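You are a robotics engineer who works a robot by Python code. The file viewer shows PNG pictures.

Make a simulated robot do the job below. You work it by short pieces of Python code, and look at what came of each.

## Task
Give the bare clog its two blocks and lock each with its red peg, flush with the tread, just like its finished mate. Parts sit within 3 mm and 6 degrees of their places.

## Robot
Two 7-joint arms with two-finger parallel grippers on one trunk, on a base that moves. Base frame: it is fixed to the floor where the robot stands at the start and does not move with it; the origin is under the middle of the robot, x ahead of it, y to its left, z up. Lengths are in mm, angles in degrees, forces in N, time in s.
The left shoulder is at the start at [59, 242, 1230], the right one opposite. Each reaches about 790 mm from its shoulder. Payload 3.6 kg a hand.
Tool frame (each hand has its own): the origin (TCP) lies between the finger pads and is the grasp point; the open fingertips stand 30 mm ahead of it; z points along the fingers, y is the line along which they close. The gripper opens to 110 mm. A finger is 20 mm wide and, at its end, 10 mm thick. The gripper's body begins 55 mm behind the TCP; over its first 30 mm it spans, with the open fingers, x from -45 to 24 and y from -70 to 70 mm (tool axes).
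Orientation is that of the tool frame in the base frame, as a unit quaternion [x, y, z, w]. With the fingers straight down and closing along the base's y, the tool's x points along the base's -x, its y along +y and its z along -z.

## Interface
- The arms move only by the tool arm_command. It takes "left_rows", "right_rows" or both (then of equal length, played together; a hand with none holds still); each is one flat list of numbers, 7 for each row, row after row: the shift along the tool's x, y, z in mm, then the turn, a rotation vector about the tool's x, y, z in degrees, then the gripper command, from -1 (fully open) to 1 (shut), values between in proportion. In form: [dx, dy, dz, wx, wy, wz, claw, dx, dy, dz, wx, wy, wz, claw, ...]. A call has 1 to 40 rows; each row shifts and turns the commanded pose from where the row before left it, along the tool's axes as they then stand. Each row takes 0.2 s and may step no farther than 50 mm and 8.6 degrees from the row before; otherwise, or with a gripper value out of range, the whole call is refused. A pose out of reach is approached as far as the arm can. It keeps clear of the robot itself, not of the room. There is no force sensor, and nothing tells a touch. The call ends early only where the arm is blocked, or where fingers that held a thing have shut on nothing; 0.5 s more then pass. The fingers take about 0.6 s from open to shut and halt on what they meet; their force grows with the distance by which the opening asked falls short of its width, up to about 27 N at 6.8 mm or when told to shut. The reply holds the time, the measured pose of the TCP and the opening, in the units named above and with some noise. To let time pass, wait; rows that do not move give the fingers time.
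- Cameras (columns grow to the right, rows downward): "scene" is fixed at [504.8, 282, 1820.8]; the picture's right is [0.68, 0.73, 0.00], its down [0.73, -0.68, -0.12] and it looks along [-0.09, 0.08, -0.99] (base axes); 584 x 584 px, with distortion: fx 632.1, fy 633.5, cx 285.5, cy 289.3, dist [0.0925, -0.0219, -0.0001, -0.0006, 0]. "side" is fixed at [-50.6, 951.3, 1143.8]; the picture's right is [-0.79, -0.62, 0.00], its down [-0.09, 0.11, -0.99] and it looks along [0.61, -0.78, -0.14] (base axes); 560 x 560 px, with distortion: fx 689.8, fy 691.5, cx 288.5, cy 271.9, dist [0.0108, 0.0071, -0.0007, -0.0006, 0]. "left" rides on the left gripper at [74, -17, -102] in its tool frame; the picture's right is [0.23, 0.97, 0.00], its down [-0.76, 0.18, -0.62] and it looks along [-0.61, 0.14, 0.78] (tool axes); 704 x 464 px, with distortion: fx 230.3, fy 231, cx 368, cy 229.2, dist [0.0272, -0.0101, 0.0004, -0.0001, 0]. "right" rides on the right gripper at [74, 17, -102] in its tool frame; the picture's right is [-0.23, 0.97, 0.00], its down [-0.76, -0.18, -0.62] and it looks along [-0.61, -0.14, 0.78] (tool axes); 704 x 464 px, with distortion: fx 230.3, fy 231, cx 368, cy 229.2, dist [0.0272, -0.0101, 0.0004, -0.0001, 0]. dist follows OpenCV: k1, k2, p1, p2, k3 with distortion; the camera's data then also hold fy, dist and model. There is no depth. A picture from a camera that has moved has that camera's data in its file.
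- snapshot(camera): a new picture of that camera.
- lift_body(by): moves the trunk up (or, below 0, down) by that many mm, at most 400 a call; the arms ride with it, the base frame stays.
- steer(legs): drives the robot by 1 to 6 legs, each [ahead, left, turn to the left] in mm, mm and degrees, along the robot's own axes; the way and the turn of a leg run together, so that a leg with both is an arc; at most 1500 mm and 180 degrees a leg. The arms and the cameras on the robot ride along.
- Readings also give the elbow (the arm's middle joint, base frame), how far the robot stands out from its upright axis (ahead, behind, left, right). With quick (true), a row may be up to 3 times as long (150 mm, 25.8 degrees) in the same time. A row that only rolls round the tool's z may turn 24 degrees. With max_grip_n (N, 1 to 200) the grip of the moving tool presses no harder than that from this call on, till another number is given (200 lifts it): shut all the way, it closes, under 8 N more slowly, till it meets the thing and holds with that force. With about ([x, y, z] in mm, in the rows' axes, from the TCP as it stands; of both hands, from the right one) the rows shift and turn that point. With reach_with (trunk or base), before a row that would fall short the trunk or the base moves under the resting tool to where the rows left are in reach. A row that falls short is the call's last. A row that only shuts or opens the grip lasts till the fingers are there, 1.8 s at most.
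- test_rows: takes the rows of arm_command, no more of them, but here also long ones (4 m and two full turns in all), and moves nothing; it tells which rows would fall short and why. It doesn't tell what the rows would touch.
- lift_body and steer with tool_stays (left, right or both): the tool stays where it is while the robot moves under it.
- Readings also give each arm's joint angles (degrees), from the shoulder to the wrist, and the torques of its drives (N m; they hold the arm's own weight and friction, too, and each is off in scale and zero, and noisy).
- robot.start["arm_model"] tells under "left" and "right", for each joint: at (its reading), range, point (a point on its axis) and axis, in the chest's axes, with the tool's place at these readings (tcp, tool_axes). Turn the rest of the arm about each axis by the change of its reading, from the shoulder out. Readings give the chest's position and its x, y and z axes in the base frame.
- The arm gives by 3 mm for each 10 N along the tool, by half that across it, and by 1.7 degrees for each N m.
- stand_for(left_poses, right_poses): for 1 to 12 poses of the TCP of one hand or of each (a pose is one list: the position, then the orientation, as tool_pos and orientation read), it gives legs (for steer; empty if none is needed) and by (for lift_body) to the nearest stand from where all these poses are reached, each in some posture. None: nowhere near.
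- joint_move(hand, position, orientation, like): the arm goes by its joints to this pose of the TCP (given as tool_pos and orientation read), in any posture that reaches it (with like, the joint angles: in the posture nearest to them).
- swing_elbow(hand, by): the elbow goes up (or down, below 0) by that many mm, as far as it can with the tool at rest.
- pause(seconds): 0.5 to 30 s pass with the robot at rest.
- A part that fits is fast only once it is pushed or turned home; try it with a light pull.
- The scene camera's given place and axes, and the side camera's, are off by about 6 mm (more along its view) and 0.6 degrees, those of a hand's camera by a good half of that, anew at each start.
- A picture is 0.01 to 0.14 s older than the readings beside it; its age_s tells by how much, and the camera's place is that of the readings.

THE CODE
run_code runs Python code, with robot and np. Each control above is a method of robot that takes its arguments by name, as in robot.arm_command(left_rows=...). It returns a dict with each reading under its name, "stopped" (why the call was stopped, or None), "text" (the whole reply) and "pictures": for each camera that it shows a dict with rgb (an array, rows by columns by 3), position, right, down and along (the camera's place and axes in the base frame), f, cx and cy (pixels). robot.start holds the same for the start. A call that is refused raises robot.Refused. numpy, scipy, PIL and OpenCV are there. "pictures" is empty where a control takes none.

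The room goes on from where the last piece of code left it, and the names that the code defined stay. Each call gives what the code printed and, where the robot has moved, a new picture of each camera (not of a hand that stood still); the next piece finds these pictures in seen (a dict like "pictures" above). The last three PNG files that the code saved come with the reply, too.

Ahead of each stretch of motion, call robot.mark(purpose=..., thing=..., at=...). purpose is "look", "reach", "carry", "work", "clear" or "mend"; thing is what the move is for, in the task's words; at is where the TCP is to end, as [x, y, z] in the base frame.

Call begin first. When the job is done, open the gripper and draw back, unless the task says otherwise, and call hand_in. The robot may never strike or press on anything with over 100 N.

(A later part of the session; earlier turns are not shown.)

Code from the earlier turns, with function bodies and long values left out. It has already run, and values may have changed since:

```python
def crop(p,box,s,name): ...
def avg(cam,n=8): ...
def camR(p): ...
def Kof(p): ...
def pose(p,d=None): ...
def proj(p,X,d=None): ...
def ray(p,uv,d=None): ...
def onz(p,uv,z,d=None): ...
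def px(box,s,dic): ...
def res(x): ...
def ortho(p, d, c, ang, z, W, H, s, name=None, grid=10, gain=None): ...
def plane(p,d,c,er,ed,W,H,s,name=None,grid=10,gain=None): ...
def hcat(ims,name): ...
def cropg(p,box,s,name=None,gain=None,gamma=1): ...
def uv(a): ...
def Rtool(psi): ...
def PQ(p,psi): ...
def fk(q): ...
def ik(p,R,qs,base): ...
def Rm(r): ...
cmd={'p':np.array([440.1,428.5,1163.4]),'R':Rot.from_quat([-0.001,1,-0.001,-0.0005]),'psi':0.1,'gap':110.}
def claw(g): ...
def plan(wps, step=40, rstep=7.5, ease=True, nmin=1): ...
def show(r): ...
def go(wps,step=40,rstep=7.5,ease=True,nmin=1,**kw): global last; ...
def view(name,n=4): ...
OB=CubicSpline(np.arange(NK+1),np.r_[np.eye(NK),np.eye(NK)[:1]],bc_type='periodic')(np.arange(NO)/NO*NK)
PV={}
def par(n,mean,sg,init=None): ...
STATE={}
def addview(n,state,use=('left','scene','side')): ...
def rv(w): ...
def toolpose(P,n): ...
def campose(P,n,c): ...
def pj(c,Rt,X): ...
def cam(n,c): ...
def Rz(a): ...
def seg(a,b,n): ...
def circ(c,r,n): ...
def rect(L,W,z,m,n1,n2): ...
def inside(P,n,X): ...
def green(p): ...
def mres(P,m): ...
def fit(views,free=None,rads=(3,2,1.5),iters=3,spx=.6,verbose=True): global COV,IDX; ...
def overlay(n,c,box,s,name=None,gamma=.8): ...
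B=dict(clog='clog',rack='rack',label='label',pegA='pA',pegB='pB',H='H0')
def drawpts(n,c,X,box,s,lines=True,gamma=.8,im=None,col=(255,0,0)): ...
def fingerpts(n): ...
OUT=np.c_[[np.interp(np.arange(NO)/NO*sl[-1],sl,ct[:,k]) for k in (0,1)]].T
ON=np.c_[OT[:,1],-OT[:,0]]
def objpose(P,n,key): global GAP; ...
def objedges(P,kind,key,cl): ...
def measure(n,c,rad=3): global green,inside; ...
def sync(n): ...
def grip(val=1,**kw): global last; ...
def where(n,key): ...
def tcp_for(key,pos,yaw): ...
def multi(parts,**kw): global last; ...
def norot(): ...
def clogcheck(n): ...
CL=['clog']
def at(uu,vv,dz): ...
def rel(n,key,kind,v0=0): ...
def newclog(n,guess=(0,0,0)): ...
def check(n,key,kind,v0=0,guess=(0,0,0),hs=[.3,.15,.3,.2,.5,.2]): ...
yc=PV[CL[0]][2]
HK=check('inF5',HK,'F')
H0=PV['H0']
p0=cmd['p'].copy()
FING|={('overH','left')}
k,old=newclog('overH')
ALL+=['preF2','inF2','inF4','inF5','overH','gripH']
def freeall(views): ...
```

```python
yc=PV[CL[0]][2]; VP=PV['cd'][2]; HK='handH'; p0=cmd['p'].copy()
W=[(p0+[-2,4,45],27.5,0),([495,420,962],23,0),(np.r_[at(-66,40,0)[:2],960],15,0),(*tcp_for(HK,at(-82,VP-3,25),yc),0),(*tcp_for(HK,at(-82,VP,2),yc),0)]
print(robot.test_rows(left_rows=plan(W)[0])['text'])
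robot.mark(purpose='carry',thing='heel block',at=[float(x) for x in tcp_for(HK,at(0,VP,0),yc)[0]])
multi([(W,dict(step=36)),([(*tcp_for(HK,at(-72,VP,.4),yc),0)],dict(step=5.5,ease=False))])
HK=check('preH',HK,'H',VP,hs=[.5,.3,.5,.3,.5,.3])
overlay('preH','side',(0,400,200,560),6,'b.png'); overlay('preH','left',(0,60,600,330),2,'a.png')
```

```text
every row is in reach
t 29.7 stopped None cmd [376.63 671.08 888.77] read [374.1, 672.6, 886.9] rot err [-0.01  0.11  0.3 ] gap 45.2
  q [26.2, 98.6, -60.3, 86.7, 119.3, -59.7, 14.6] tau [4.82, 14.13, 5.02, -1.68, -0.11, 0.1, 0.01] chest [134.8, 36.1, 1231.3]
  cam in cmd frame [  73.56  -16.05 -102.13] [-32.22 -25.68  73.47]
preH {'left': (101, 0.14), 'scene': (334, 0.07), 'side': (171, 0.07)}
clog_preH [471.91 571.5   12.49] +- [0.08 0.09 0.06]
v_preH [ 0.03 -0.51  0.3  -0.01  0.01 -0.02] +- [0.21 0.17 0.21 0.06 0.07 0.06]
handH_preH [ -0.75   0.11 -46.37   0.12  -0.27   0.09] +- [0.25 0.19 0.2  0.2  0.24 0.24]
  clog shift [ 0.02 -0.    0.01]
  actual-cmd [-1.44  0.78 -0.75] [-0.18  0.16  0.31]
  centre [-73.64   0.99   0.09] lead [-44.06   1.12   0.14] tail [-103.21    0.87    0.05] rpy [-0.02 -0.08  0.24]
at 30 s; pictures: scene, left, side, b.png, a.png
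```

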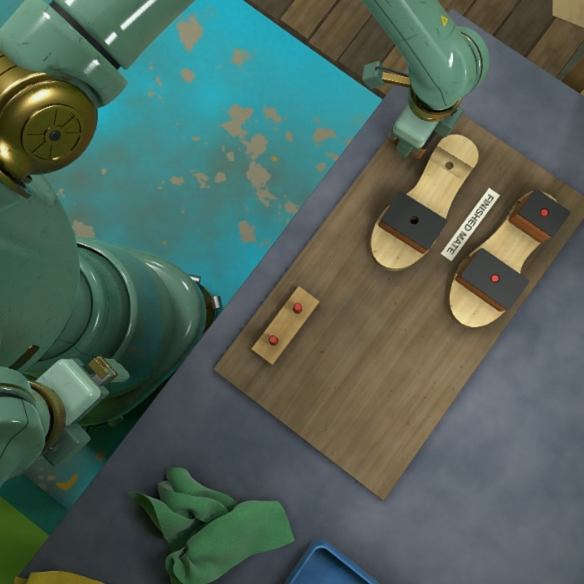

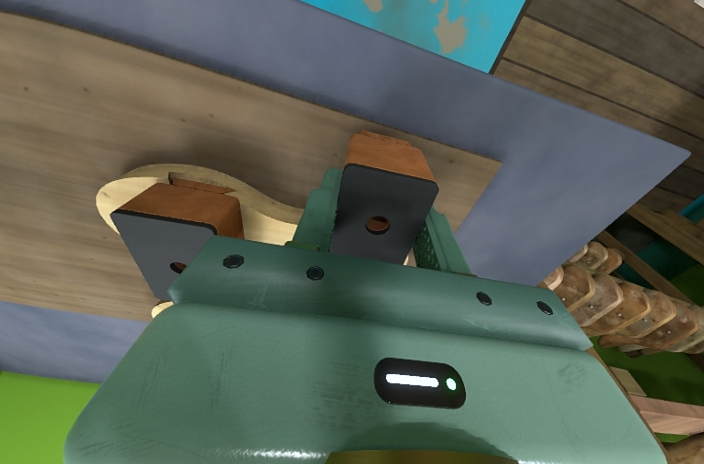

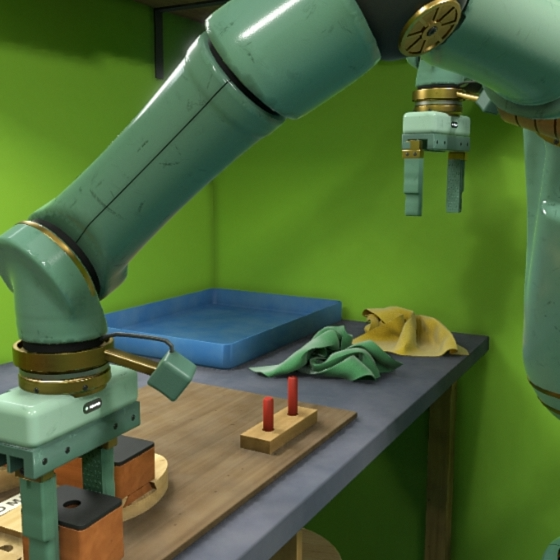

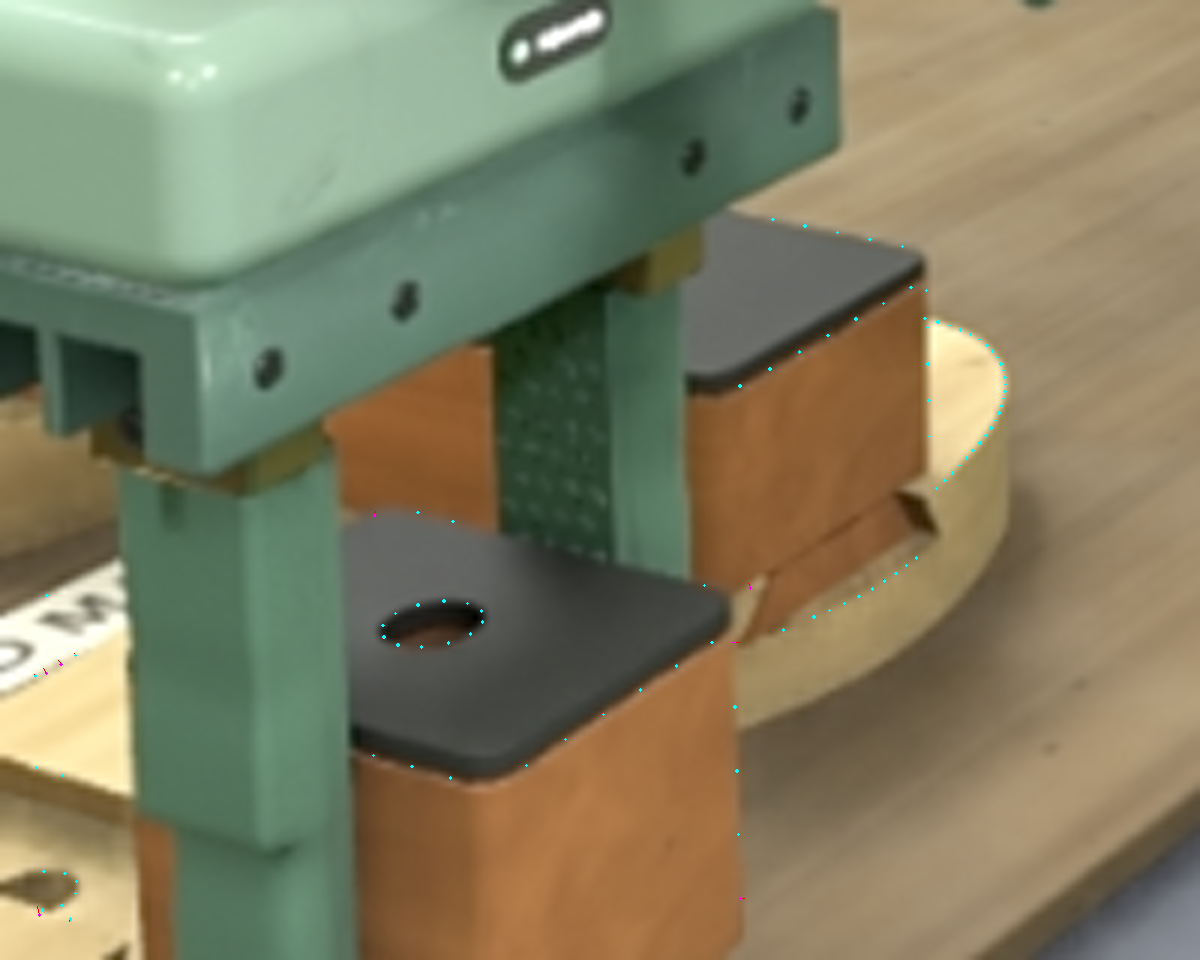

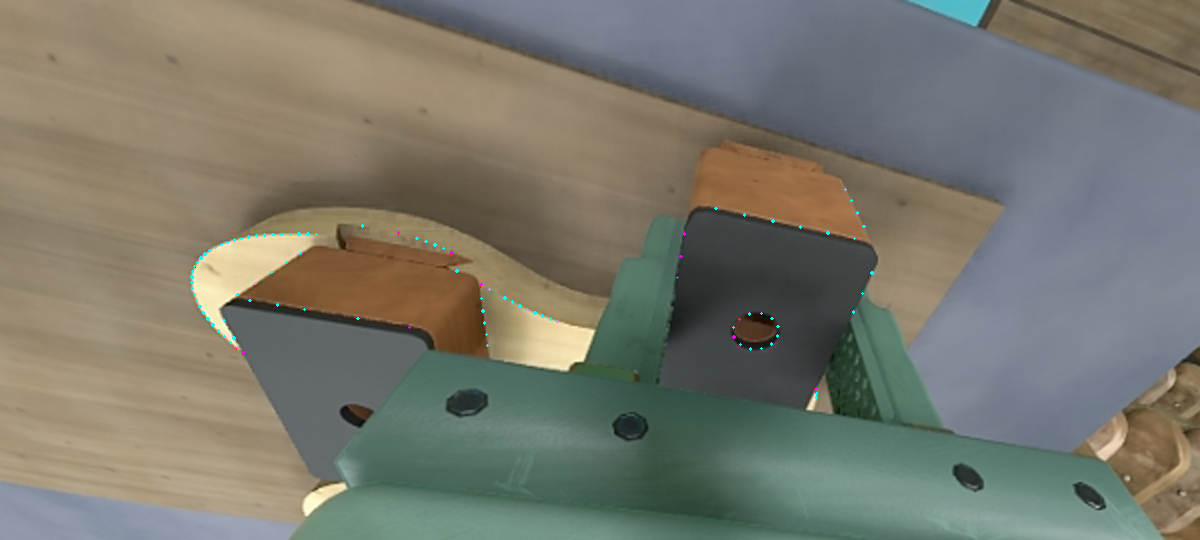

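```python
yc=PV[CL[0]][2]; norot()
robot.mark(purpose='work',thing='heel block',at=[float(x) for x in tcp_for(HK,at(0,VP,0),yc)[0]])
go([(*tcp_for(HK,at(-68,VP+.2,.6),yc),0),(*tcp_for(HK,at(-62,VP+.2,.6),yc),0)],step=4,ease=False)
HK=check('inH1',HK,'H',VP)
```

```text
t 30.7 stopped None cmd [386.61 673.46 888.53] read [385.9, 674.1, 888.3] rot err [-0.14  0.22  0.12] gap 45.2
  q [26.8, 96.4, -58.2, 84.4, 118.7, -62.9, 15.8] tau [5.46, 13.69, 5.2, -1.95, -0.13, 0.22, -0.04] chest [134.7, 36.0, 1231.3]
  cam in cmd frame [  72.9   -17.21 -102.37] [-32.31 -25.72  73.63]
inH1 {'left': (108, 0.18), 'scene': (322, 0.07), 'side': (172, 0.08)}
clog_inH1 [472.05 571.48  12.3 ] +- [0.08 0.09 0.07]
v_inH1 [ 0.46 -0.49 -0.26  0.01  0.01  0.02] +- [0.23 0.17 0.22 0.06 0.07 0.06]
handH_inH1 [ -0.8    0.13 -46.39   0.1   -0.23   0.07] +- [0.2  0.12 0.17 0.14 0.21 0.18]
  clog shift [ 0.14 -0.02 -0.19]
  actual-cmd [ 0.37 -0.24 -0.4 ] [-0.17  0.18  0.18]
  centre [-62.43  -0.36   0.19] lead [-32.86  -0.18   0.19] tail [-92.    -0.54   0.18] rpy [-0.02 -0.01  0.35]
at 31 s; pictures: scene, left, side
```

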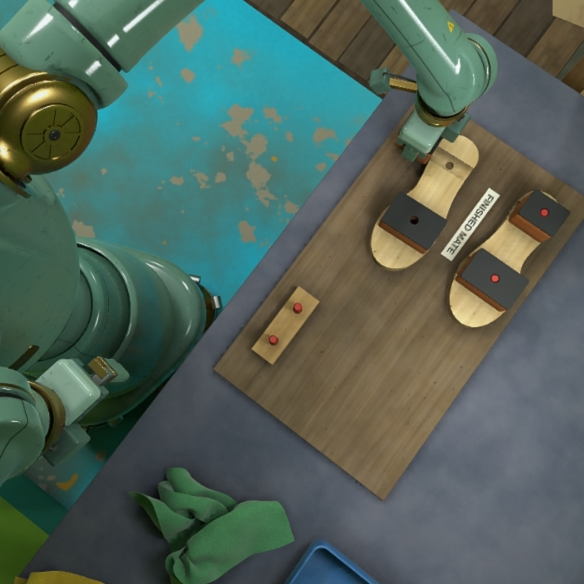

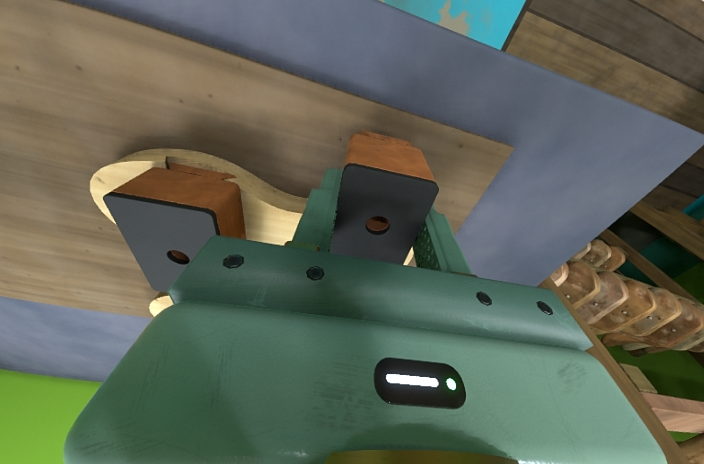

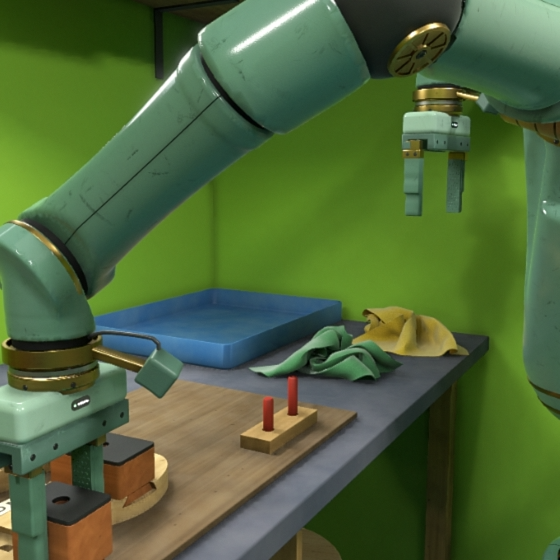

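```python
yc=PV[CL[0]][2]; norot()
multi([([(*tcp_for(HK,at(-61.5,VP,.7),yc),0)],dict(step=4,ease=False)),([(*tcp_for(HK,at(-51,VP,.5),yc),0)],dict(step=3.6,ease=False))])
HK=check('inH2',HK,'H',VP)
```

```text
t 31.8 stopped None cmd [397.92 675.86 888.45] read [399.6, 674.7, 889.9] rot err [-0.14  0.22  0.4 ] gap 45.2
  q [27.7, 94.3, -56.0, 82.1, 118.3, -66.4, 16.9] tau [5.65, 13.61, 5.38, -1.98, -0.16, 0.15, 0.04] chest [134.8, 36.0, 1231.3]
  cam in cmd frame [  71.29  -18.17 -103.25] [-32.25 -25.66  73.44]
inH2 {'left': (97, 0.18), 'scene': (305, 0.07), 'side': (165, 0.08)}
clog_inH2 [475.34 571.95   8.65] +- [0.09 0.1  0.07]
v_inH2 [-0.27  0.21 -0.06 -0.02  0.01 -0.03] +- [0.23 0.19 0.23 0.06 0.07 0.06]
handH_inH2 [ -0.81   0.13 -46.31   0.12  -0.21   0.06] +- [0.2  0.12 0.18 0.14 0.21 0.18]
  clog shift [ 3.29  0.47 -3.65]
  actual-cmd [ 1.64 -0.64  1.07] [-0.25  0.2   0.37]
  centre [-60.4   -4.52   1.66] lead [-30.9   -2.45   1.64] tail [-89.9   -6.59   1.68] rpy [-0.07  0.03  4.02]
at 32 s; pictures: scene, left, side
```

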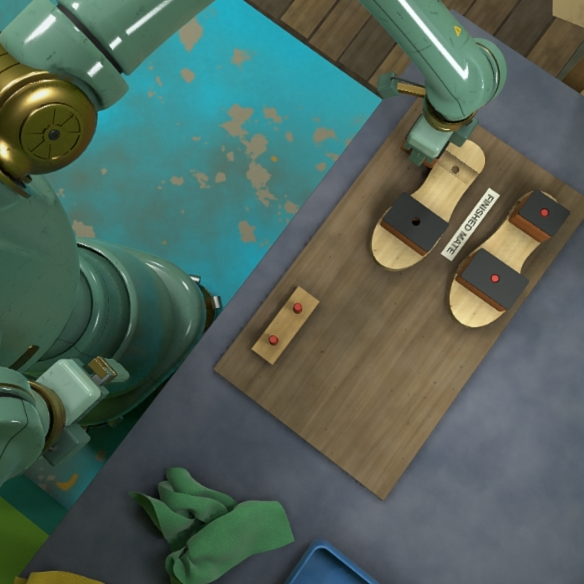

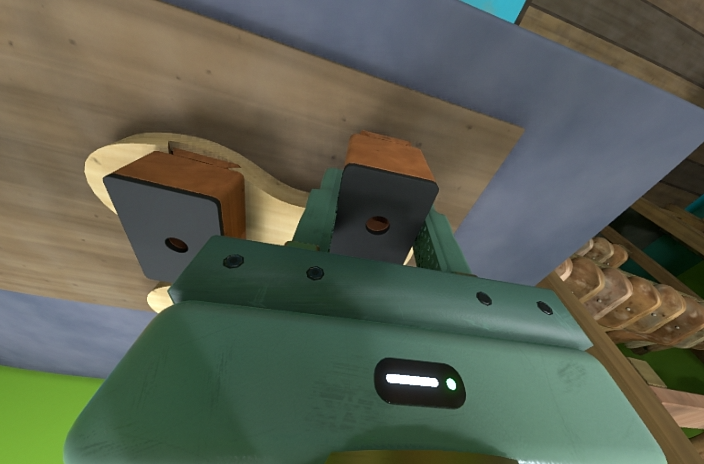

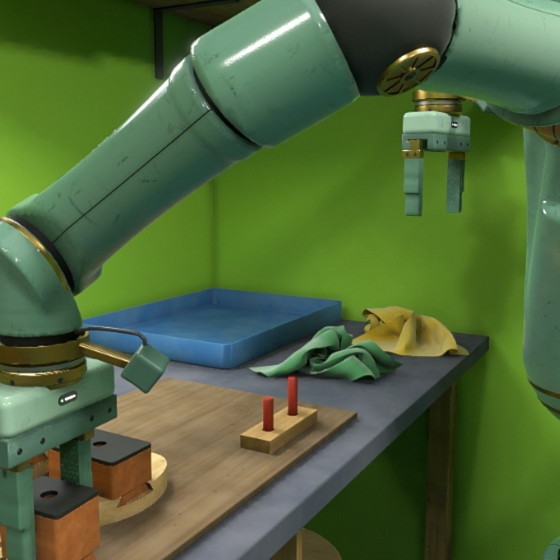

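```python
_op2=objpose
def objpose(P,n,key):
    if key.startswith('rel'):
        c=P[STATE[n]['clog']]; x=P[key]; return Rz(c[2]+x[2]),np.array([c[0],c[1],P['z0'][0]+P['cd'][1]])+Rz(c[2])@[x[0],x[1],0]
    return _op2(P,n,key)
par('relF',[0.1,0.2,-.05],1); B['F']='relF'; STATE['inH2']['F']='relF'
fit(['inH2'],free=[CL[0],'v_inH2',HK,'relF'],rads=(2,1.5)); sync('inH2'); c,e=rel('inH2',HK,'H',VP)
o=OUT+ON*(OB@PV['out'])[:,None]; print(o[(o[:,0]<0)&(abs(o[:,1]-VP)<26)].T-[[0],[VP]])
yc=PV[CL[0]][2]; norot()
tg=tcp_for(HK,at(-60.6,VP+.3,0.1),yc)
robot.mark(purpose='mend',thing='heel block',at=[float(x) for x in tg[0]])
go([(*tg,0)],step=1.8,rstep=1.3)
HK=check('inH3',HK,'H',VP)
```

```text
inH2 {'left': (115, 0.16), 'scene': (315, 0.06), 'side': (182, 0.06)}
clog_inH2 [475.34 571.96   8.65] +- [0.08 0.1  0.07]
v_inH2 [-0.26  0.23 -0.02 -0.03  0.02 -0.02] +- [0.21 0.18 0.21 0.06 0.07 0.06]
handH_inH2 [ -0.8    0.12 -46.33   0.12  -0.22   0.05] +- [0.2  0.12 0.17 0.14 0.21 0.18]
relF [-0.09  0.34 -0.11] +- [0.13 0.11 0.23]
  actual-cmd [0.01 0.02 0.03] [-0.    0.01  0.  ]
  centre [-60.39  -4.5    1.67] lead [-30.89  -2.43   1.65] tail [-89.89  -6.57   1.69] rpy [-0.07  0.04  4.01]
[[-32.4  -32.89 -33.15 -33.11 -32.83 -32.57 -32.49 -32.47 -32.35 -32.12 -31.83 -31.48 -31.11 -30.75 -30.39 -30.02 -29.63 -29.25]
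 [ 24.09  21.31  18.49  15.67  12.83   9.97   7.11   4.25   1.4   -1.44  -4.28  -7.11  -9.95 -12.78 -15.61 -18.44 -21.27 -24.11]]
t 33.0 stopped None cmd [398.47 679.71 887.98] read [397.4, 680.3, 887.4] rot err [-0.12  0.11  0.01] gap 45.2
  q [27.7, 94.0, -56.3, 80.9, 118.8, -66.2, 11.6] tau [4.68, 13.44, 4.86, -1.36, -0.06, 0.0, -0.02] chest [134.6, 35.8, 1231.3]
  cam in cmd frame [  72.7   -16.83 -102.82] [-32.45 -25.88  73.77]
inH3 {'left': (110, 0.13), 'scene': (320, 0.07), 'side': (184, 0.08)}
clog_inH3 [475.37 572.02   8.55] +- [0.08 0.09 0.07]
v_inH3 [-0.18 -0.15  0.1  -0.05  0.01 -0.01] +- [0.2  0.16 0.2  0.06 0.07 0.06]
handH_inH3 [ -0.86   0.11 -46.32   0.16  -0.21   0.05] +- [0.2  0.12 0.17 0.14 0.21 0.18]
  clog shift [ 0.03  0.06 -0.1 ]
  actual-cmd [-0.22  0.22  0.11] [-0.17  0.06  0.01]
  centre [-61.16   0.24   0.22] lead [-31.58   0.3    0.28] tail [-90.73   0.18   0.15] rpy [-0.   -0.13  0.11]
at 33 s; pictures: scene, left, side
```

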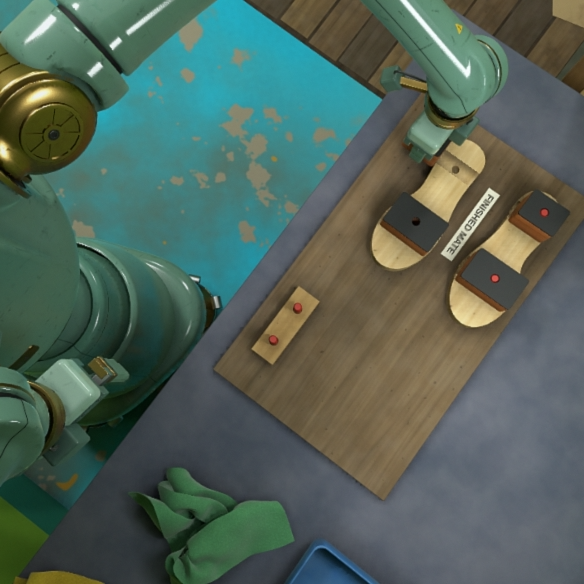

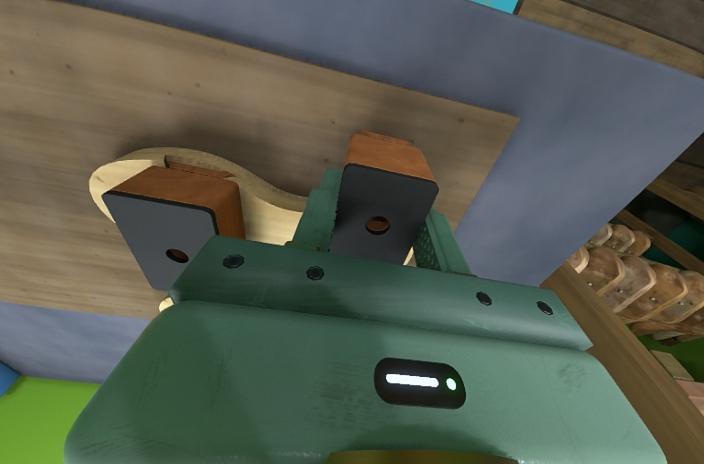

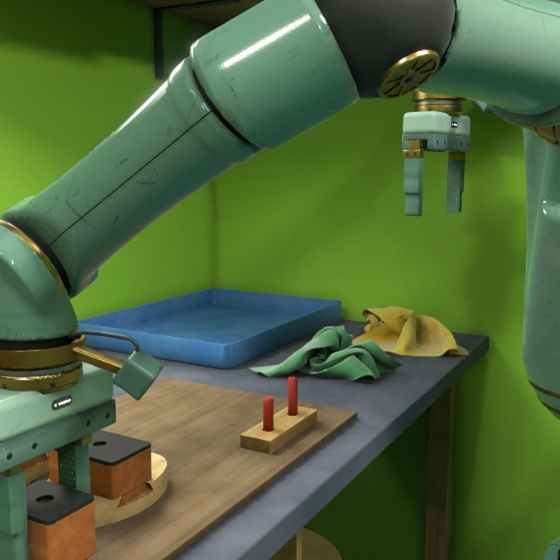

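```python
yc=PV[CL[0]][2]; norot()
robot.mark(purpose='work',thing='heel block',at=[float(x) for x in tcp_for(HK,at(0,VP,0),yc)[0]])
go([(*tcp_for(HK,at(-53,VP+.3,0.1),yc),0)],step=4.2,ease=False)
HK=check('inH4',HK,'H',VP)
```

```text
t 33.7 stopped None cmd [406.25 681.06 887.97] read [404.3, 682.0, 887.2] rot err [-0.01  0.11  0.11] gap 45.2
  q [28.3, 92.6, -55.2, 79.4, 118.3, -68.1, 12.2] tau [4.56, 12.69, 4.55, -1.35, 0.0, 0.34, -0.03] chest [134.3, 35.6, 1231.3]
  cam in cmd frame [  74.62  -15.91 -102.43] [-32.42 -25.77  73.72]
inH4 {'left': (116, 0.15), 'scene': (312, 0.07), 'side': (192, 0.09)}
clog_inH4 [475.36 572.17   8.02] +- [0.08 0.09 0.07]
v_inH4 [ 0.07 -0.33  0.5  -0.05  0.   -0.01] +- [0.2  0.15 0.19 0.05 0.07 0.06]
handH_inH4 [ -0.88   0.09 -46.28   0.2   -0.21   0.03] +- [0.2  0.12 0.17 0.14 0.21 0.18]
  clog shift [-0.01  0.15 -0.53]
  actual-cmd [-1.5   0.63  0.2 ] [-0.11  0.1   0.1 ]
  centre [-55.62   0.4    0.34] lead [-26.05   0.71   0.39] tail [-85.19   0.08   0.29] rpy [ 0.1  -0.1   0.61]
at 34 s; pictures: scene, left, side
```

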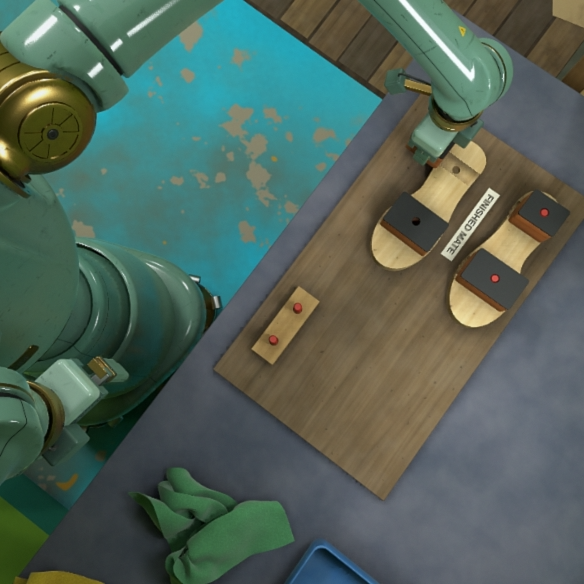

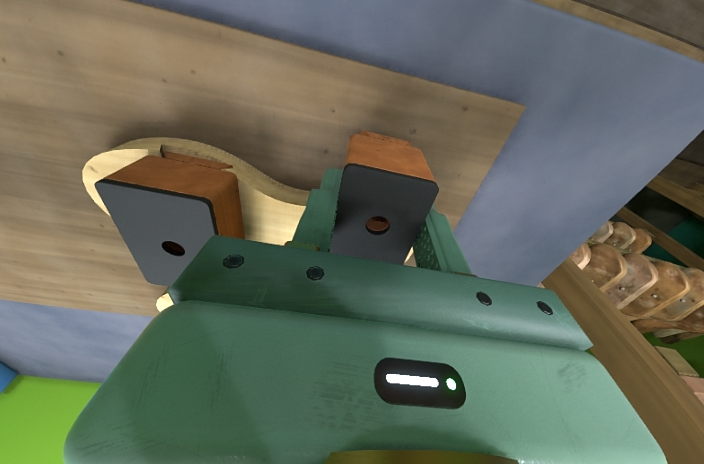

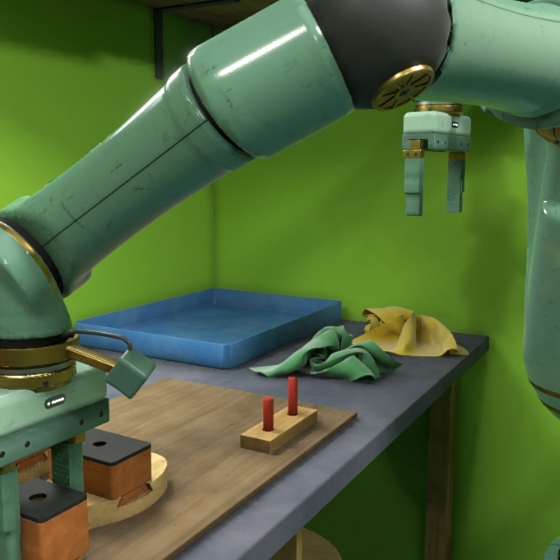

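```python
yc=PV[CL[0]][2]; norot()
go([(*tcp_for(HK,at(-51,VP+.1,0.2),yc-.1),0),(*tcp_for(HK,at(-38,VP+.1,0.15),yc-.1),0)],step=4.6,ease=False)
HK=check('inH5',HK,'H',VP)
```

```text
t 34.9 stopped None cmd [422.16 683.75 887.98] read [422.3, 684.0, 888.1] rot err [0.   0.   0.25] gap 45.2
  q [30.4, 88.8, -52.6, 75.7, 116.8, -73.1, 13.3] tau [5.73, 11.61, 5.01, -1.54, 0.15, 0.3, -0.04] chest [134.3, 35.6, 1231.3]
  cam in cmd frame [  73.67  -17.61 -102.32] [-32.61 -25.62  73.66]
inH5 {'left': (121, 0.17), 'scene': (294, 0.08), 'side': (203, 0.1)}
clog_inH5 [475.42 572.24   7.93] +- [0.08 0.1  0.07]
v_inH5 [ 0.49  0.01  0.14 -0.07  0.02  0.02] +- [0.19 0.14 0.2  0.05 0.07 0.06]
handH_inH5 [ -0.88   0.11 -46.31   0.19  -0.19   0.01] +- [0.2  0.12 0.17 0.14 0.21 0.18]
  clog shift [ 0.05  0.07 -0.08]
  actual-cmd [0.57 0.03 0.29] [-0.03  0.07  0.26]
  centre [-37.72  -0.08   0.4 ] lead [-8.15  0.04  0.46] tail [-67.3   -0.19   0.35] rpy [ 0.17 -0.12  0.23]
at 35 s; pictures: scene, left, side
```

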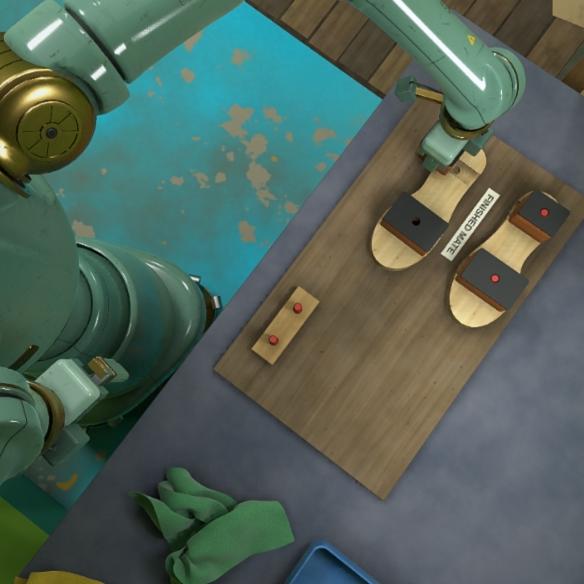

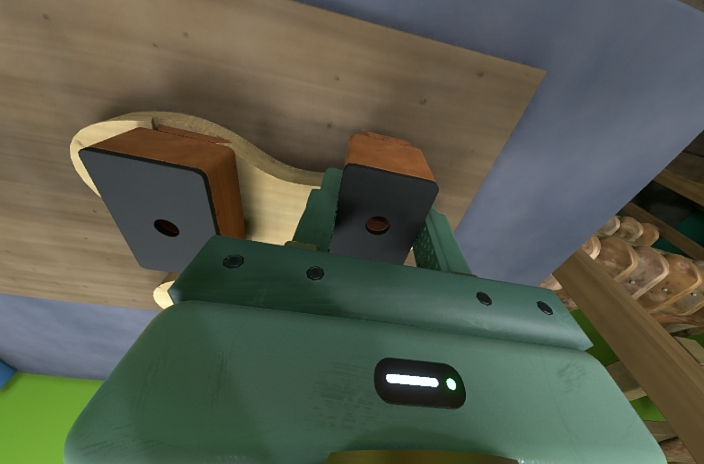

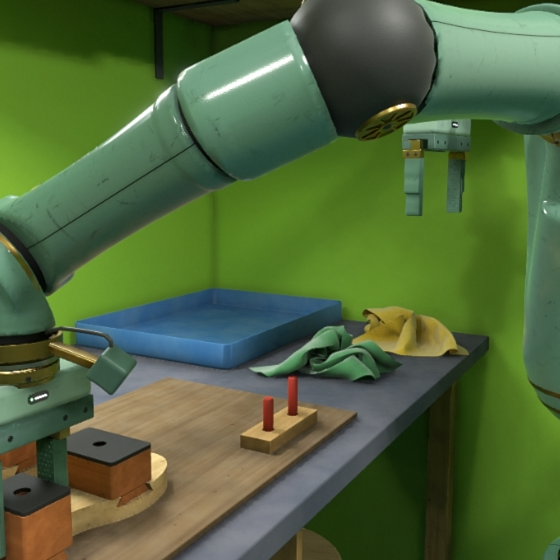

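```python
yc=PV[CL[0]][2]; norot()
go([(*tcp_for(HK,at(0,VP,0.3),yc-.2),0)],step=6)
HK=check('inH6',HK,'H',VP)
overlay('inH6','left',(30,20,520,290),3,'a.png')
```

```text
t 36.9 stopped None cmd [460.02 689.03 888.17] read [458.4, 689.0, 888.4] rot err [ 0.01 -0.11 -0.04] gap 45.2
  q [37.0, 80.2, -48.8, 66.4, 113.3, -83.5, 14.6] tau [7.63, 12.24, 5.57, 0.02, 0.13, 0.33, 0.15] chest [134.4, 35.7, 1231.3]
  cam in cmd frame [  74.42  -16.58 -102.23] [-32.46 -25.71  73.76]
inH6 {'left': (52, 0.36), 'scene': (105, 0.09), 'side': (108, 0.1)}
clog_inH6 [477.29 576.45   8.22] +- [0.36 0.35 0.2 ]
v_inH6 [ 0.47 -0.23  0.07 -0.01  0.   -0.  ] +- [0.28 0.23 0.28 0.07 0.08 0.08]
handH_inH6 [ -0.86   0.11 -46.2    0.2   -0.18  -0.  ] +- [0.21 0.12 0.22 0.15 0.24 0.18]
  clog shift [1.88 4.21 0.28]
  actual-cmd [-0.68 -0.08  0.25] [-0.02 -0.    0.03]
  centre [-2.54 -3.9   0.67] lead [27.03 -4.15  0.76] tail [-32.11  -3.66   0.57] rpy [ 0.18 -0.18 -0.47]
at 37 s; pictures: scene, left, side, a.png
```

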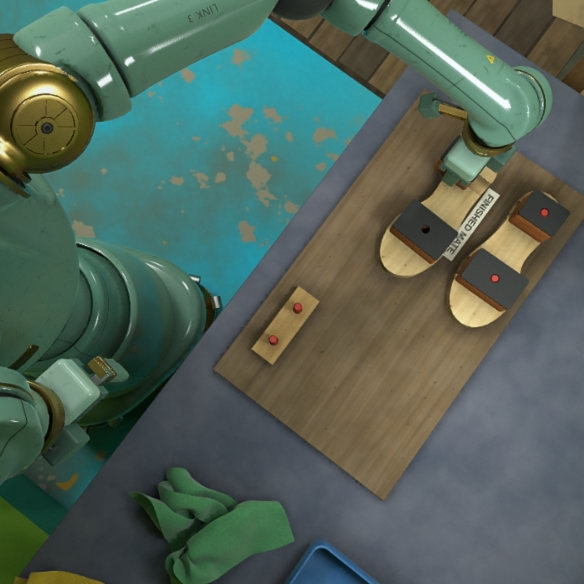

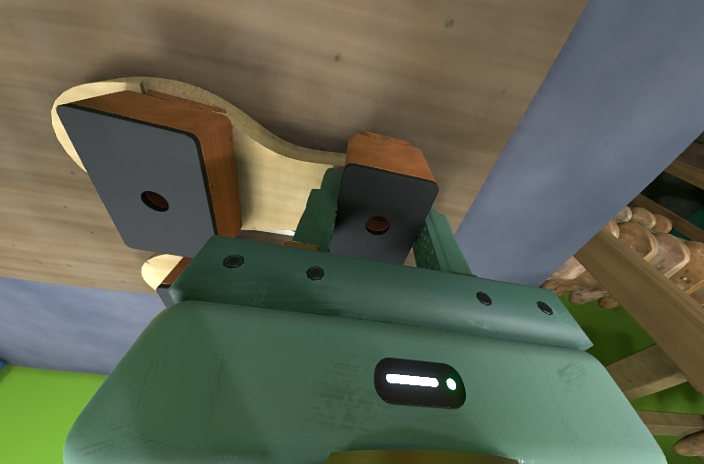

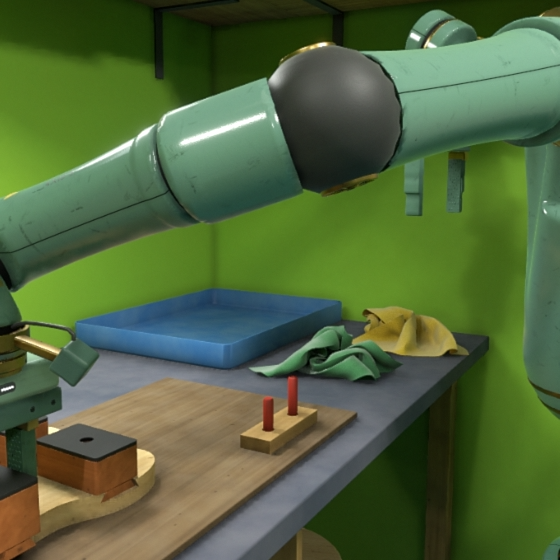

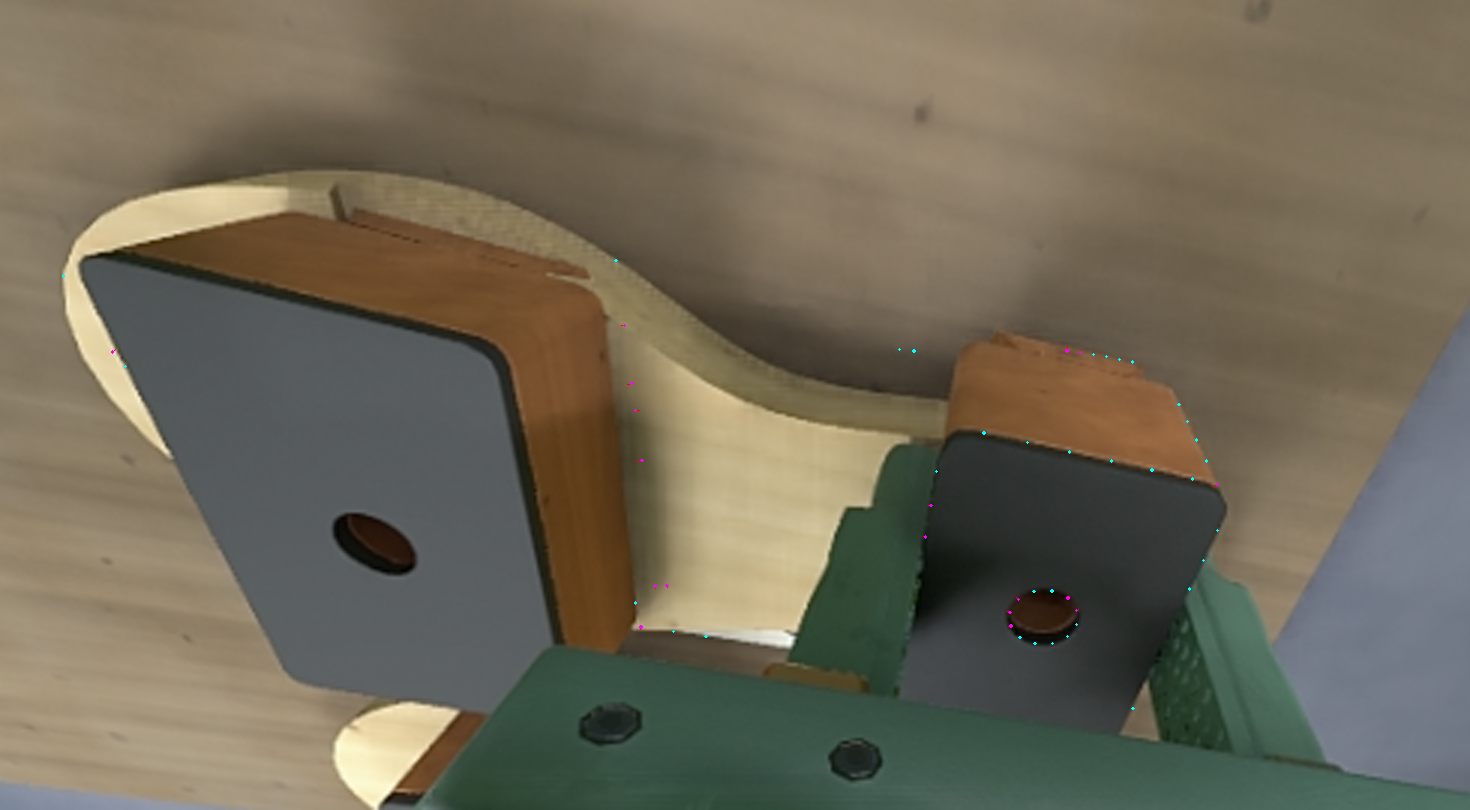

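```python
n='inH6'; c=onz(cam(n,'scene'),(426,230),886.4); print(c)
par(CL[0],[c[0],c[1],7.3],10); PV['v_'+n][:]=0
STATE[n]['use']=('scene','side'); fit([n],free=[CL[0]],rads=(4,3,2),verbose=False); STATE[n]['use']=('left','scene','side')
fit([n],free=[CL[0],'v_'+n,HK,'relF'],rads=(3,2,1.5)); sync(n); rel(n,HK,'H',VP)
overlay('inH6','left',(30,20,520,290),3,'a.png'); overlay(n,'scene',(360,120,584,340),5,'b.png'); overlay(n,'side',(0,400,200,560),6,'c.png')
```

```text
[495.24 573.74 886.4 ]
inH6 {'left': (150, 0.18), 'scene': (266, 0.07), 'side': (197, 0.07)}
clog_inH6 [493.38 573.74   6.29] +- [0.08 0.11 0.07]
v_inH6 [ 0.72 -0.51  0.01 -0.02  0.02  0.01] +- [0.17 0.15 0.19 0.06 0.07 0.06]
handH_inH6 [ -0.83   0.13 -46.22   0.18  -0.21  -0.01] +- [0.21 0.12 0.21 0.15 0.24 0.18]
relF [-0.33  0.34 -0.15] +- [0.11 0.09 0.17]
  actual-cmd [ 0.25 -0.28 -0.07] [-0.01  0.02  0.02]
  centre [-21.85   0.11   0.59] lead [7.71 0.87 0.68] tail [-51.42  -0.64   0.49] rpy [ 0.15 -0.19  1.47]
at 37 s; pictures: a.png, b.png, c.png
```

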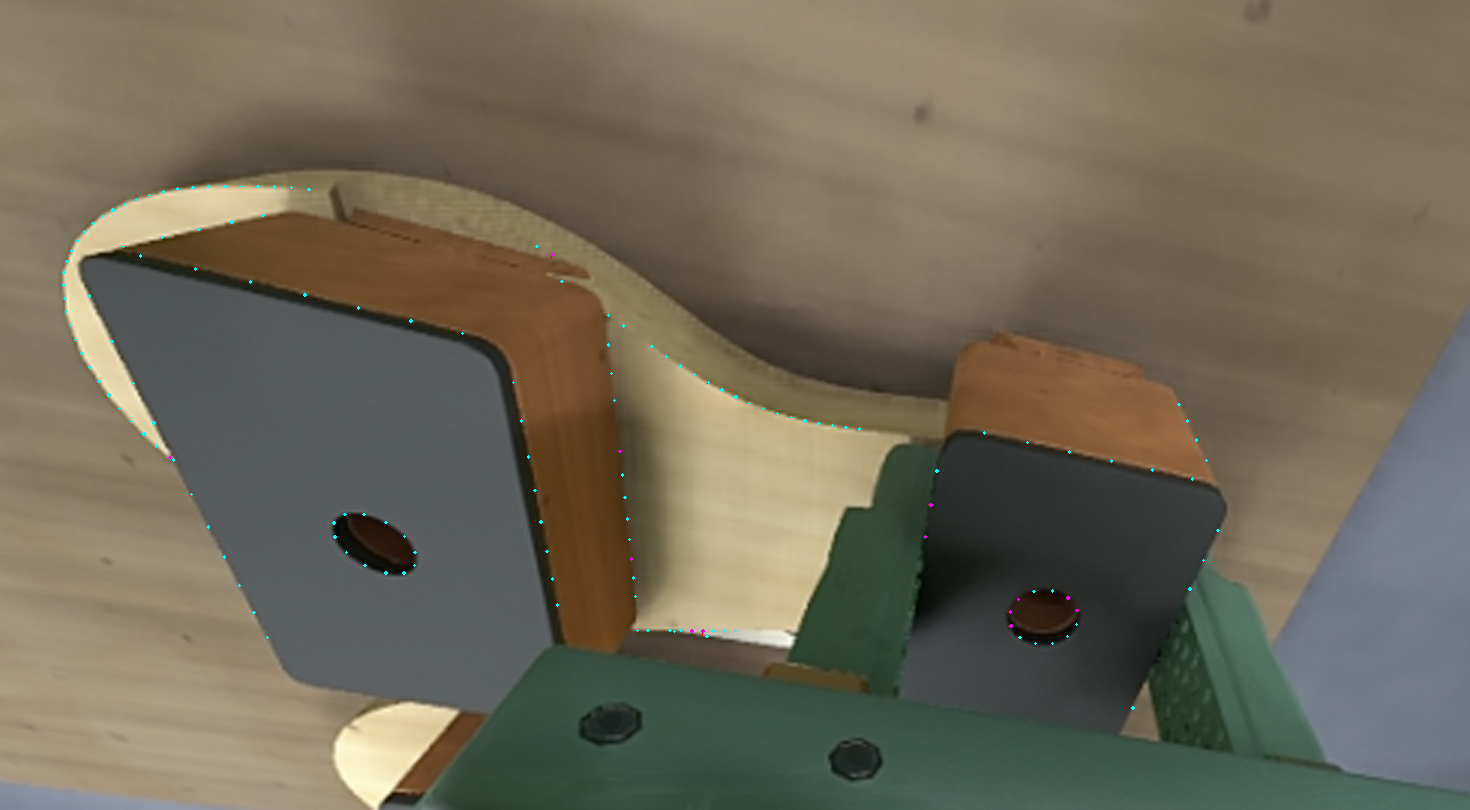

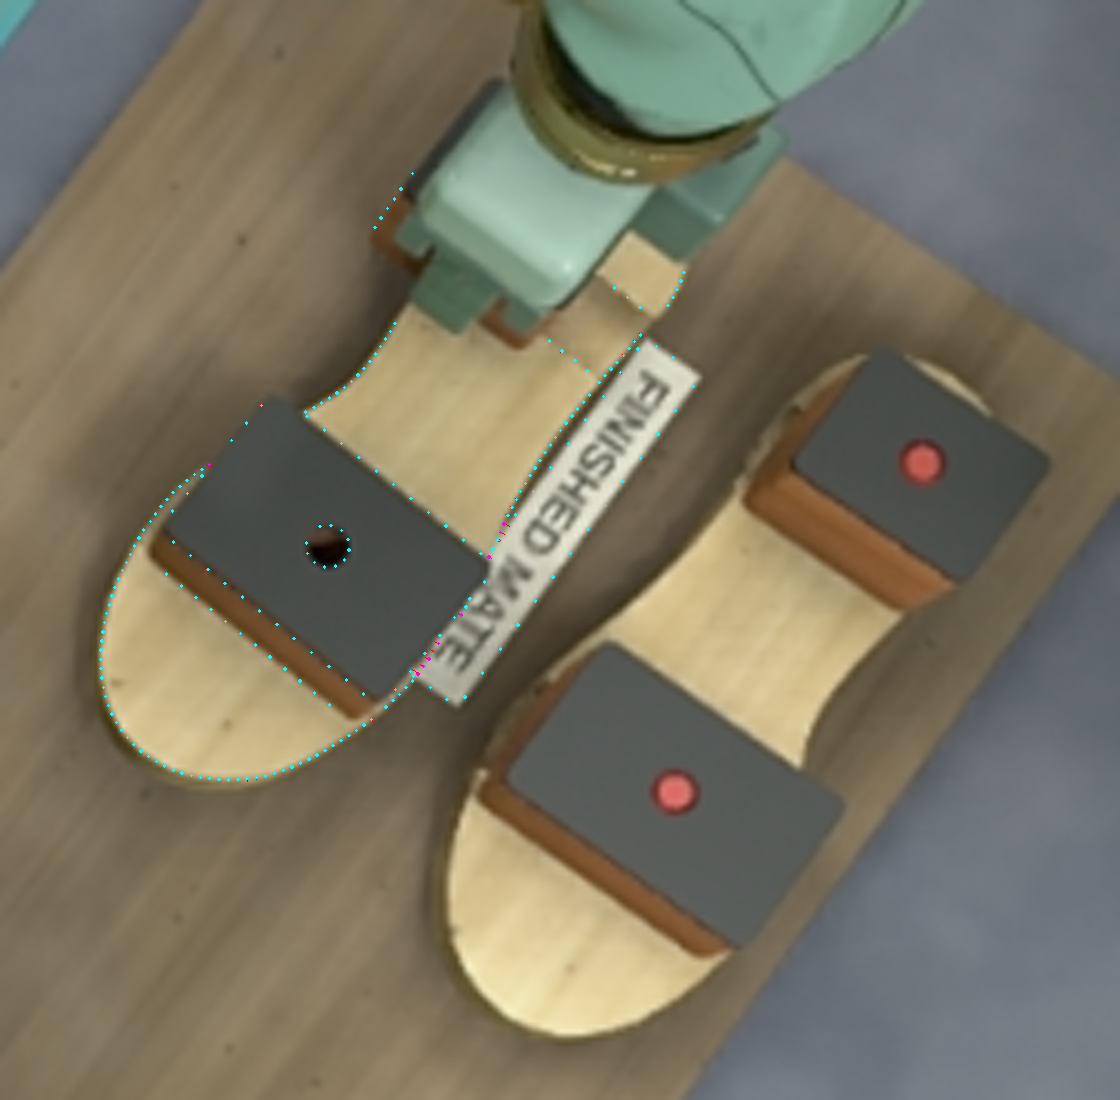

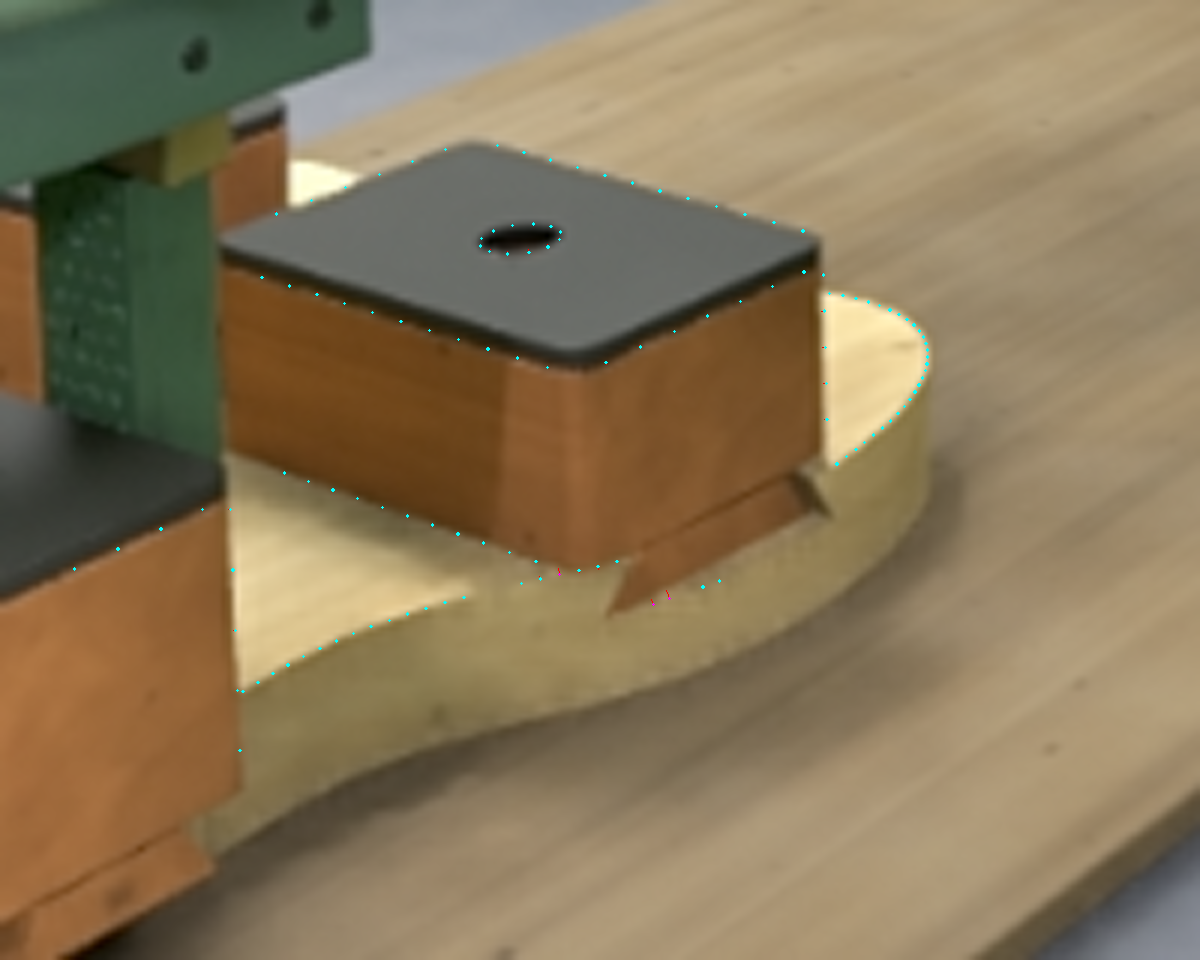

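```python
yc=PV[CL[0]][2]; norot()
robot.mark(purpose='mend',thing='heel block',at=[float(x) for x in tcp_for(HK,at(-14,VP,0),yc)[0]])
multi([([(*tcp_for(HK,at(-21.85,VP+.1,.3),yc-.2),0)],dict(step=4,rstep=.9,ease=False)),([(*tcp_for(HK,at(-14,VP+.1,.3),yc-.2),0)],dict(step=4,ease=False))])
HK=check('inH7',HK,'H',VP,guess=(2,0,0))
```

```text
t 38.2 stopped None cmd [467.38 689.46 888.07] read [465.3, 688.6, 888.1] rot err [ 0.12 -0.11  0.33] gap 45.2
  q [38.2, 78.7, -48.4, 64.7, 112.5, -84.8, 13.4] tau [7.05, 10.65, 5.04, -0.35, -0.09, 0.2, 0.09] chest [134.3, 35.6, 1231.3]
  cam in cmd frame [  74.34  -17.36 -102.03] [-32.65 -25.77  73.34]
inH7 {'left': (162, 0.16), 'scene': (262, 0.09), 'side': (200, 0.07)}
clog_inH7 [494.02 573.44   6.06] +- [0.07 0.1  0.07]
v_inH7 [ 0.42 -0.12  0.05 -0.02  0.01 -0.02] +- [0.15 0.12 0.19 0.05 0.06 0.06]
handH_inH7 [ -0.77   0.14 -46.18   0.2   -0.29  -0.02] +- [0.21 0.12 0.21 0.15 0.24 0.18]
  clog shift [ 0.64 -0.3  -0.23]
  actual-cmd [-0.86 -0.47  0.11] [ 0.01 -0.09  0.38]
  centre [-15.84   0.05   0.44] lead [13.73  0.25  0.64] tail [-45.41  -0.16   0.25] rpy [ 0.2  -0.38  0.4 ]
at 38 s; pictures: scene, left, side
```

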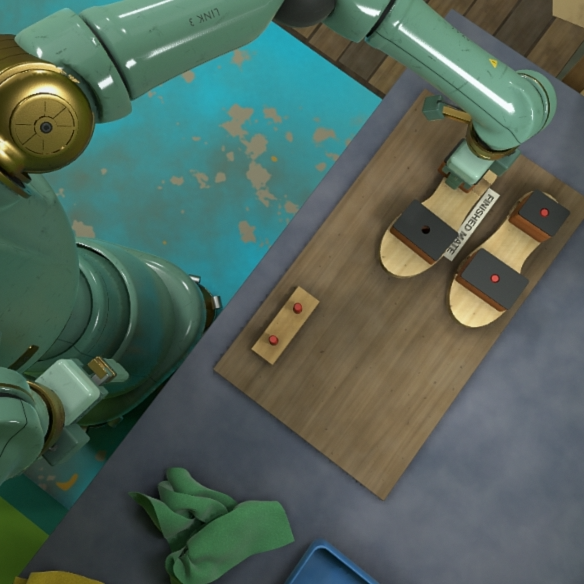

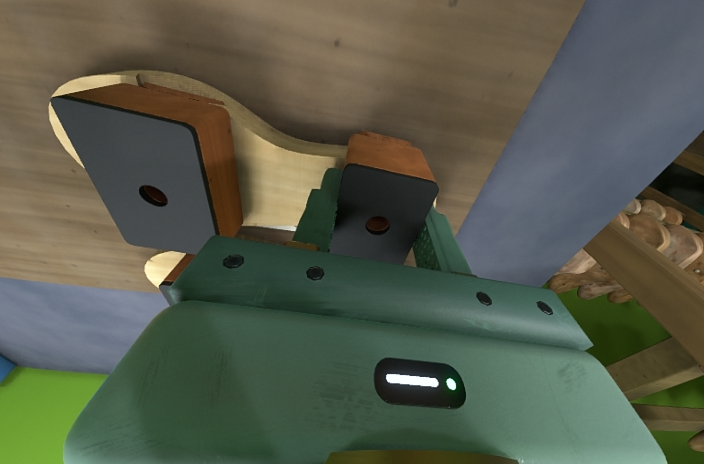

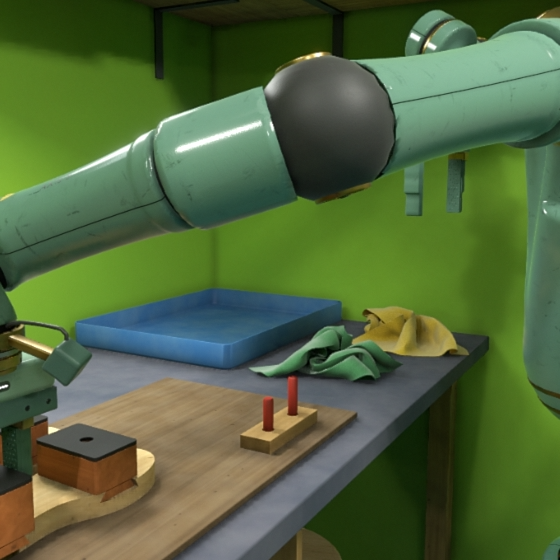

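```python
yc=PV[CL[0]][2]; norot()
robot.mark(purpose='work',thing='heel block',at=[float(x) for x in tcp_for(HK,at(0,VP,0),yc)[0]])
go([(*tcp_for(HK,at(-13,VP+.05,.3),yc-.45),0),(*tcp_for(HK,at(-6,VP+.05,.3),yc-.45),0)],step=3.6,ease=False)
HK=check('inH8',HK,'H',VP,guess=(1,0,0))
```

```text
t 39.1 stopped None cmd [476.37 690.03 888.03] read [475.6, 690.4, 887.9] rot err [ 0.01 -0.23  0.44] gap 45.2
  q [40.6, 76.2, -47.8, 61.7, 111.2, -87.2, 12.9] tau [7.21, 10.76, 4.89, -0.2, 0.11, 0.33, -0.03] chest [134.4, 35.4, 1231.3]
  cam in cmd frame [  73.17  -16.73 -101.87] [-32.77 -25.77  73.53]
inH8 {'left': (178, 0.2), 'scene': (258, 0.09), 'side': (212, 0.08)}
clog_inH8 [494.02 573.47   6.04] +- [0.07 0.1  0.07]
v_inH8 [ 0.68 -0.68  0.22 -0.02  0.02  0.01] +- [0.13 0.09 0.15 0.05 0.06 0.05]
handH_inH8 [ -0.72   0.11 -46.09   0.27  -0.36  -0.03] +- [0.2  0.12 0.22 0.15 0.23 0.18]
  clog shift [ 0.01  0.03 -0.02]
  actual-cmd [ 0.67 -0.04  0.16] [ 0.03 -0.16  0.39]
  centre [-5.22 -0.12  0.55] lead [24.36 -0.14  0.82] tail [-34.79  -0.09   0.27] rpy [ 0.29 -0.53 -0.05]
at 39 s; pictures: scene, left, side
```

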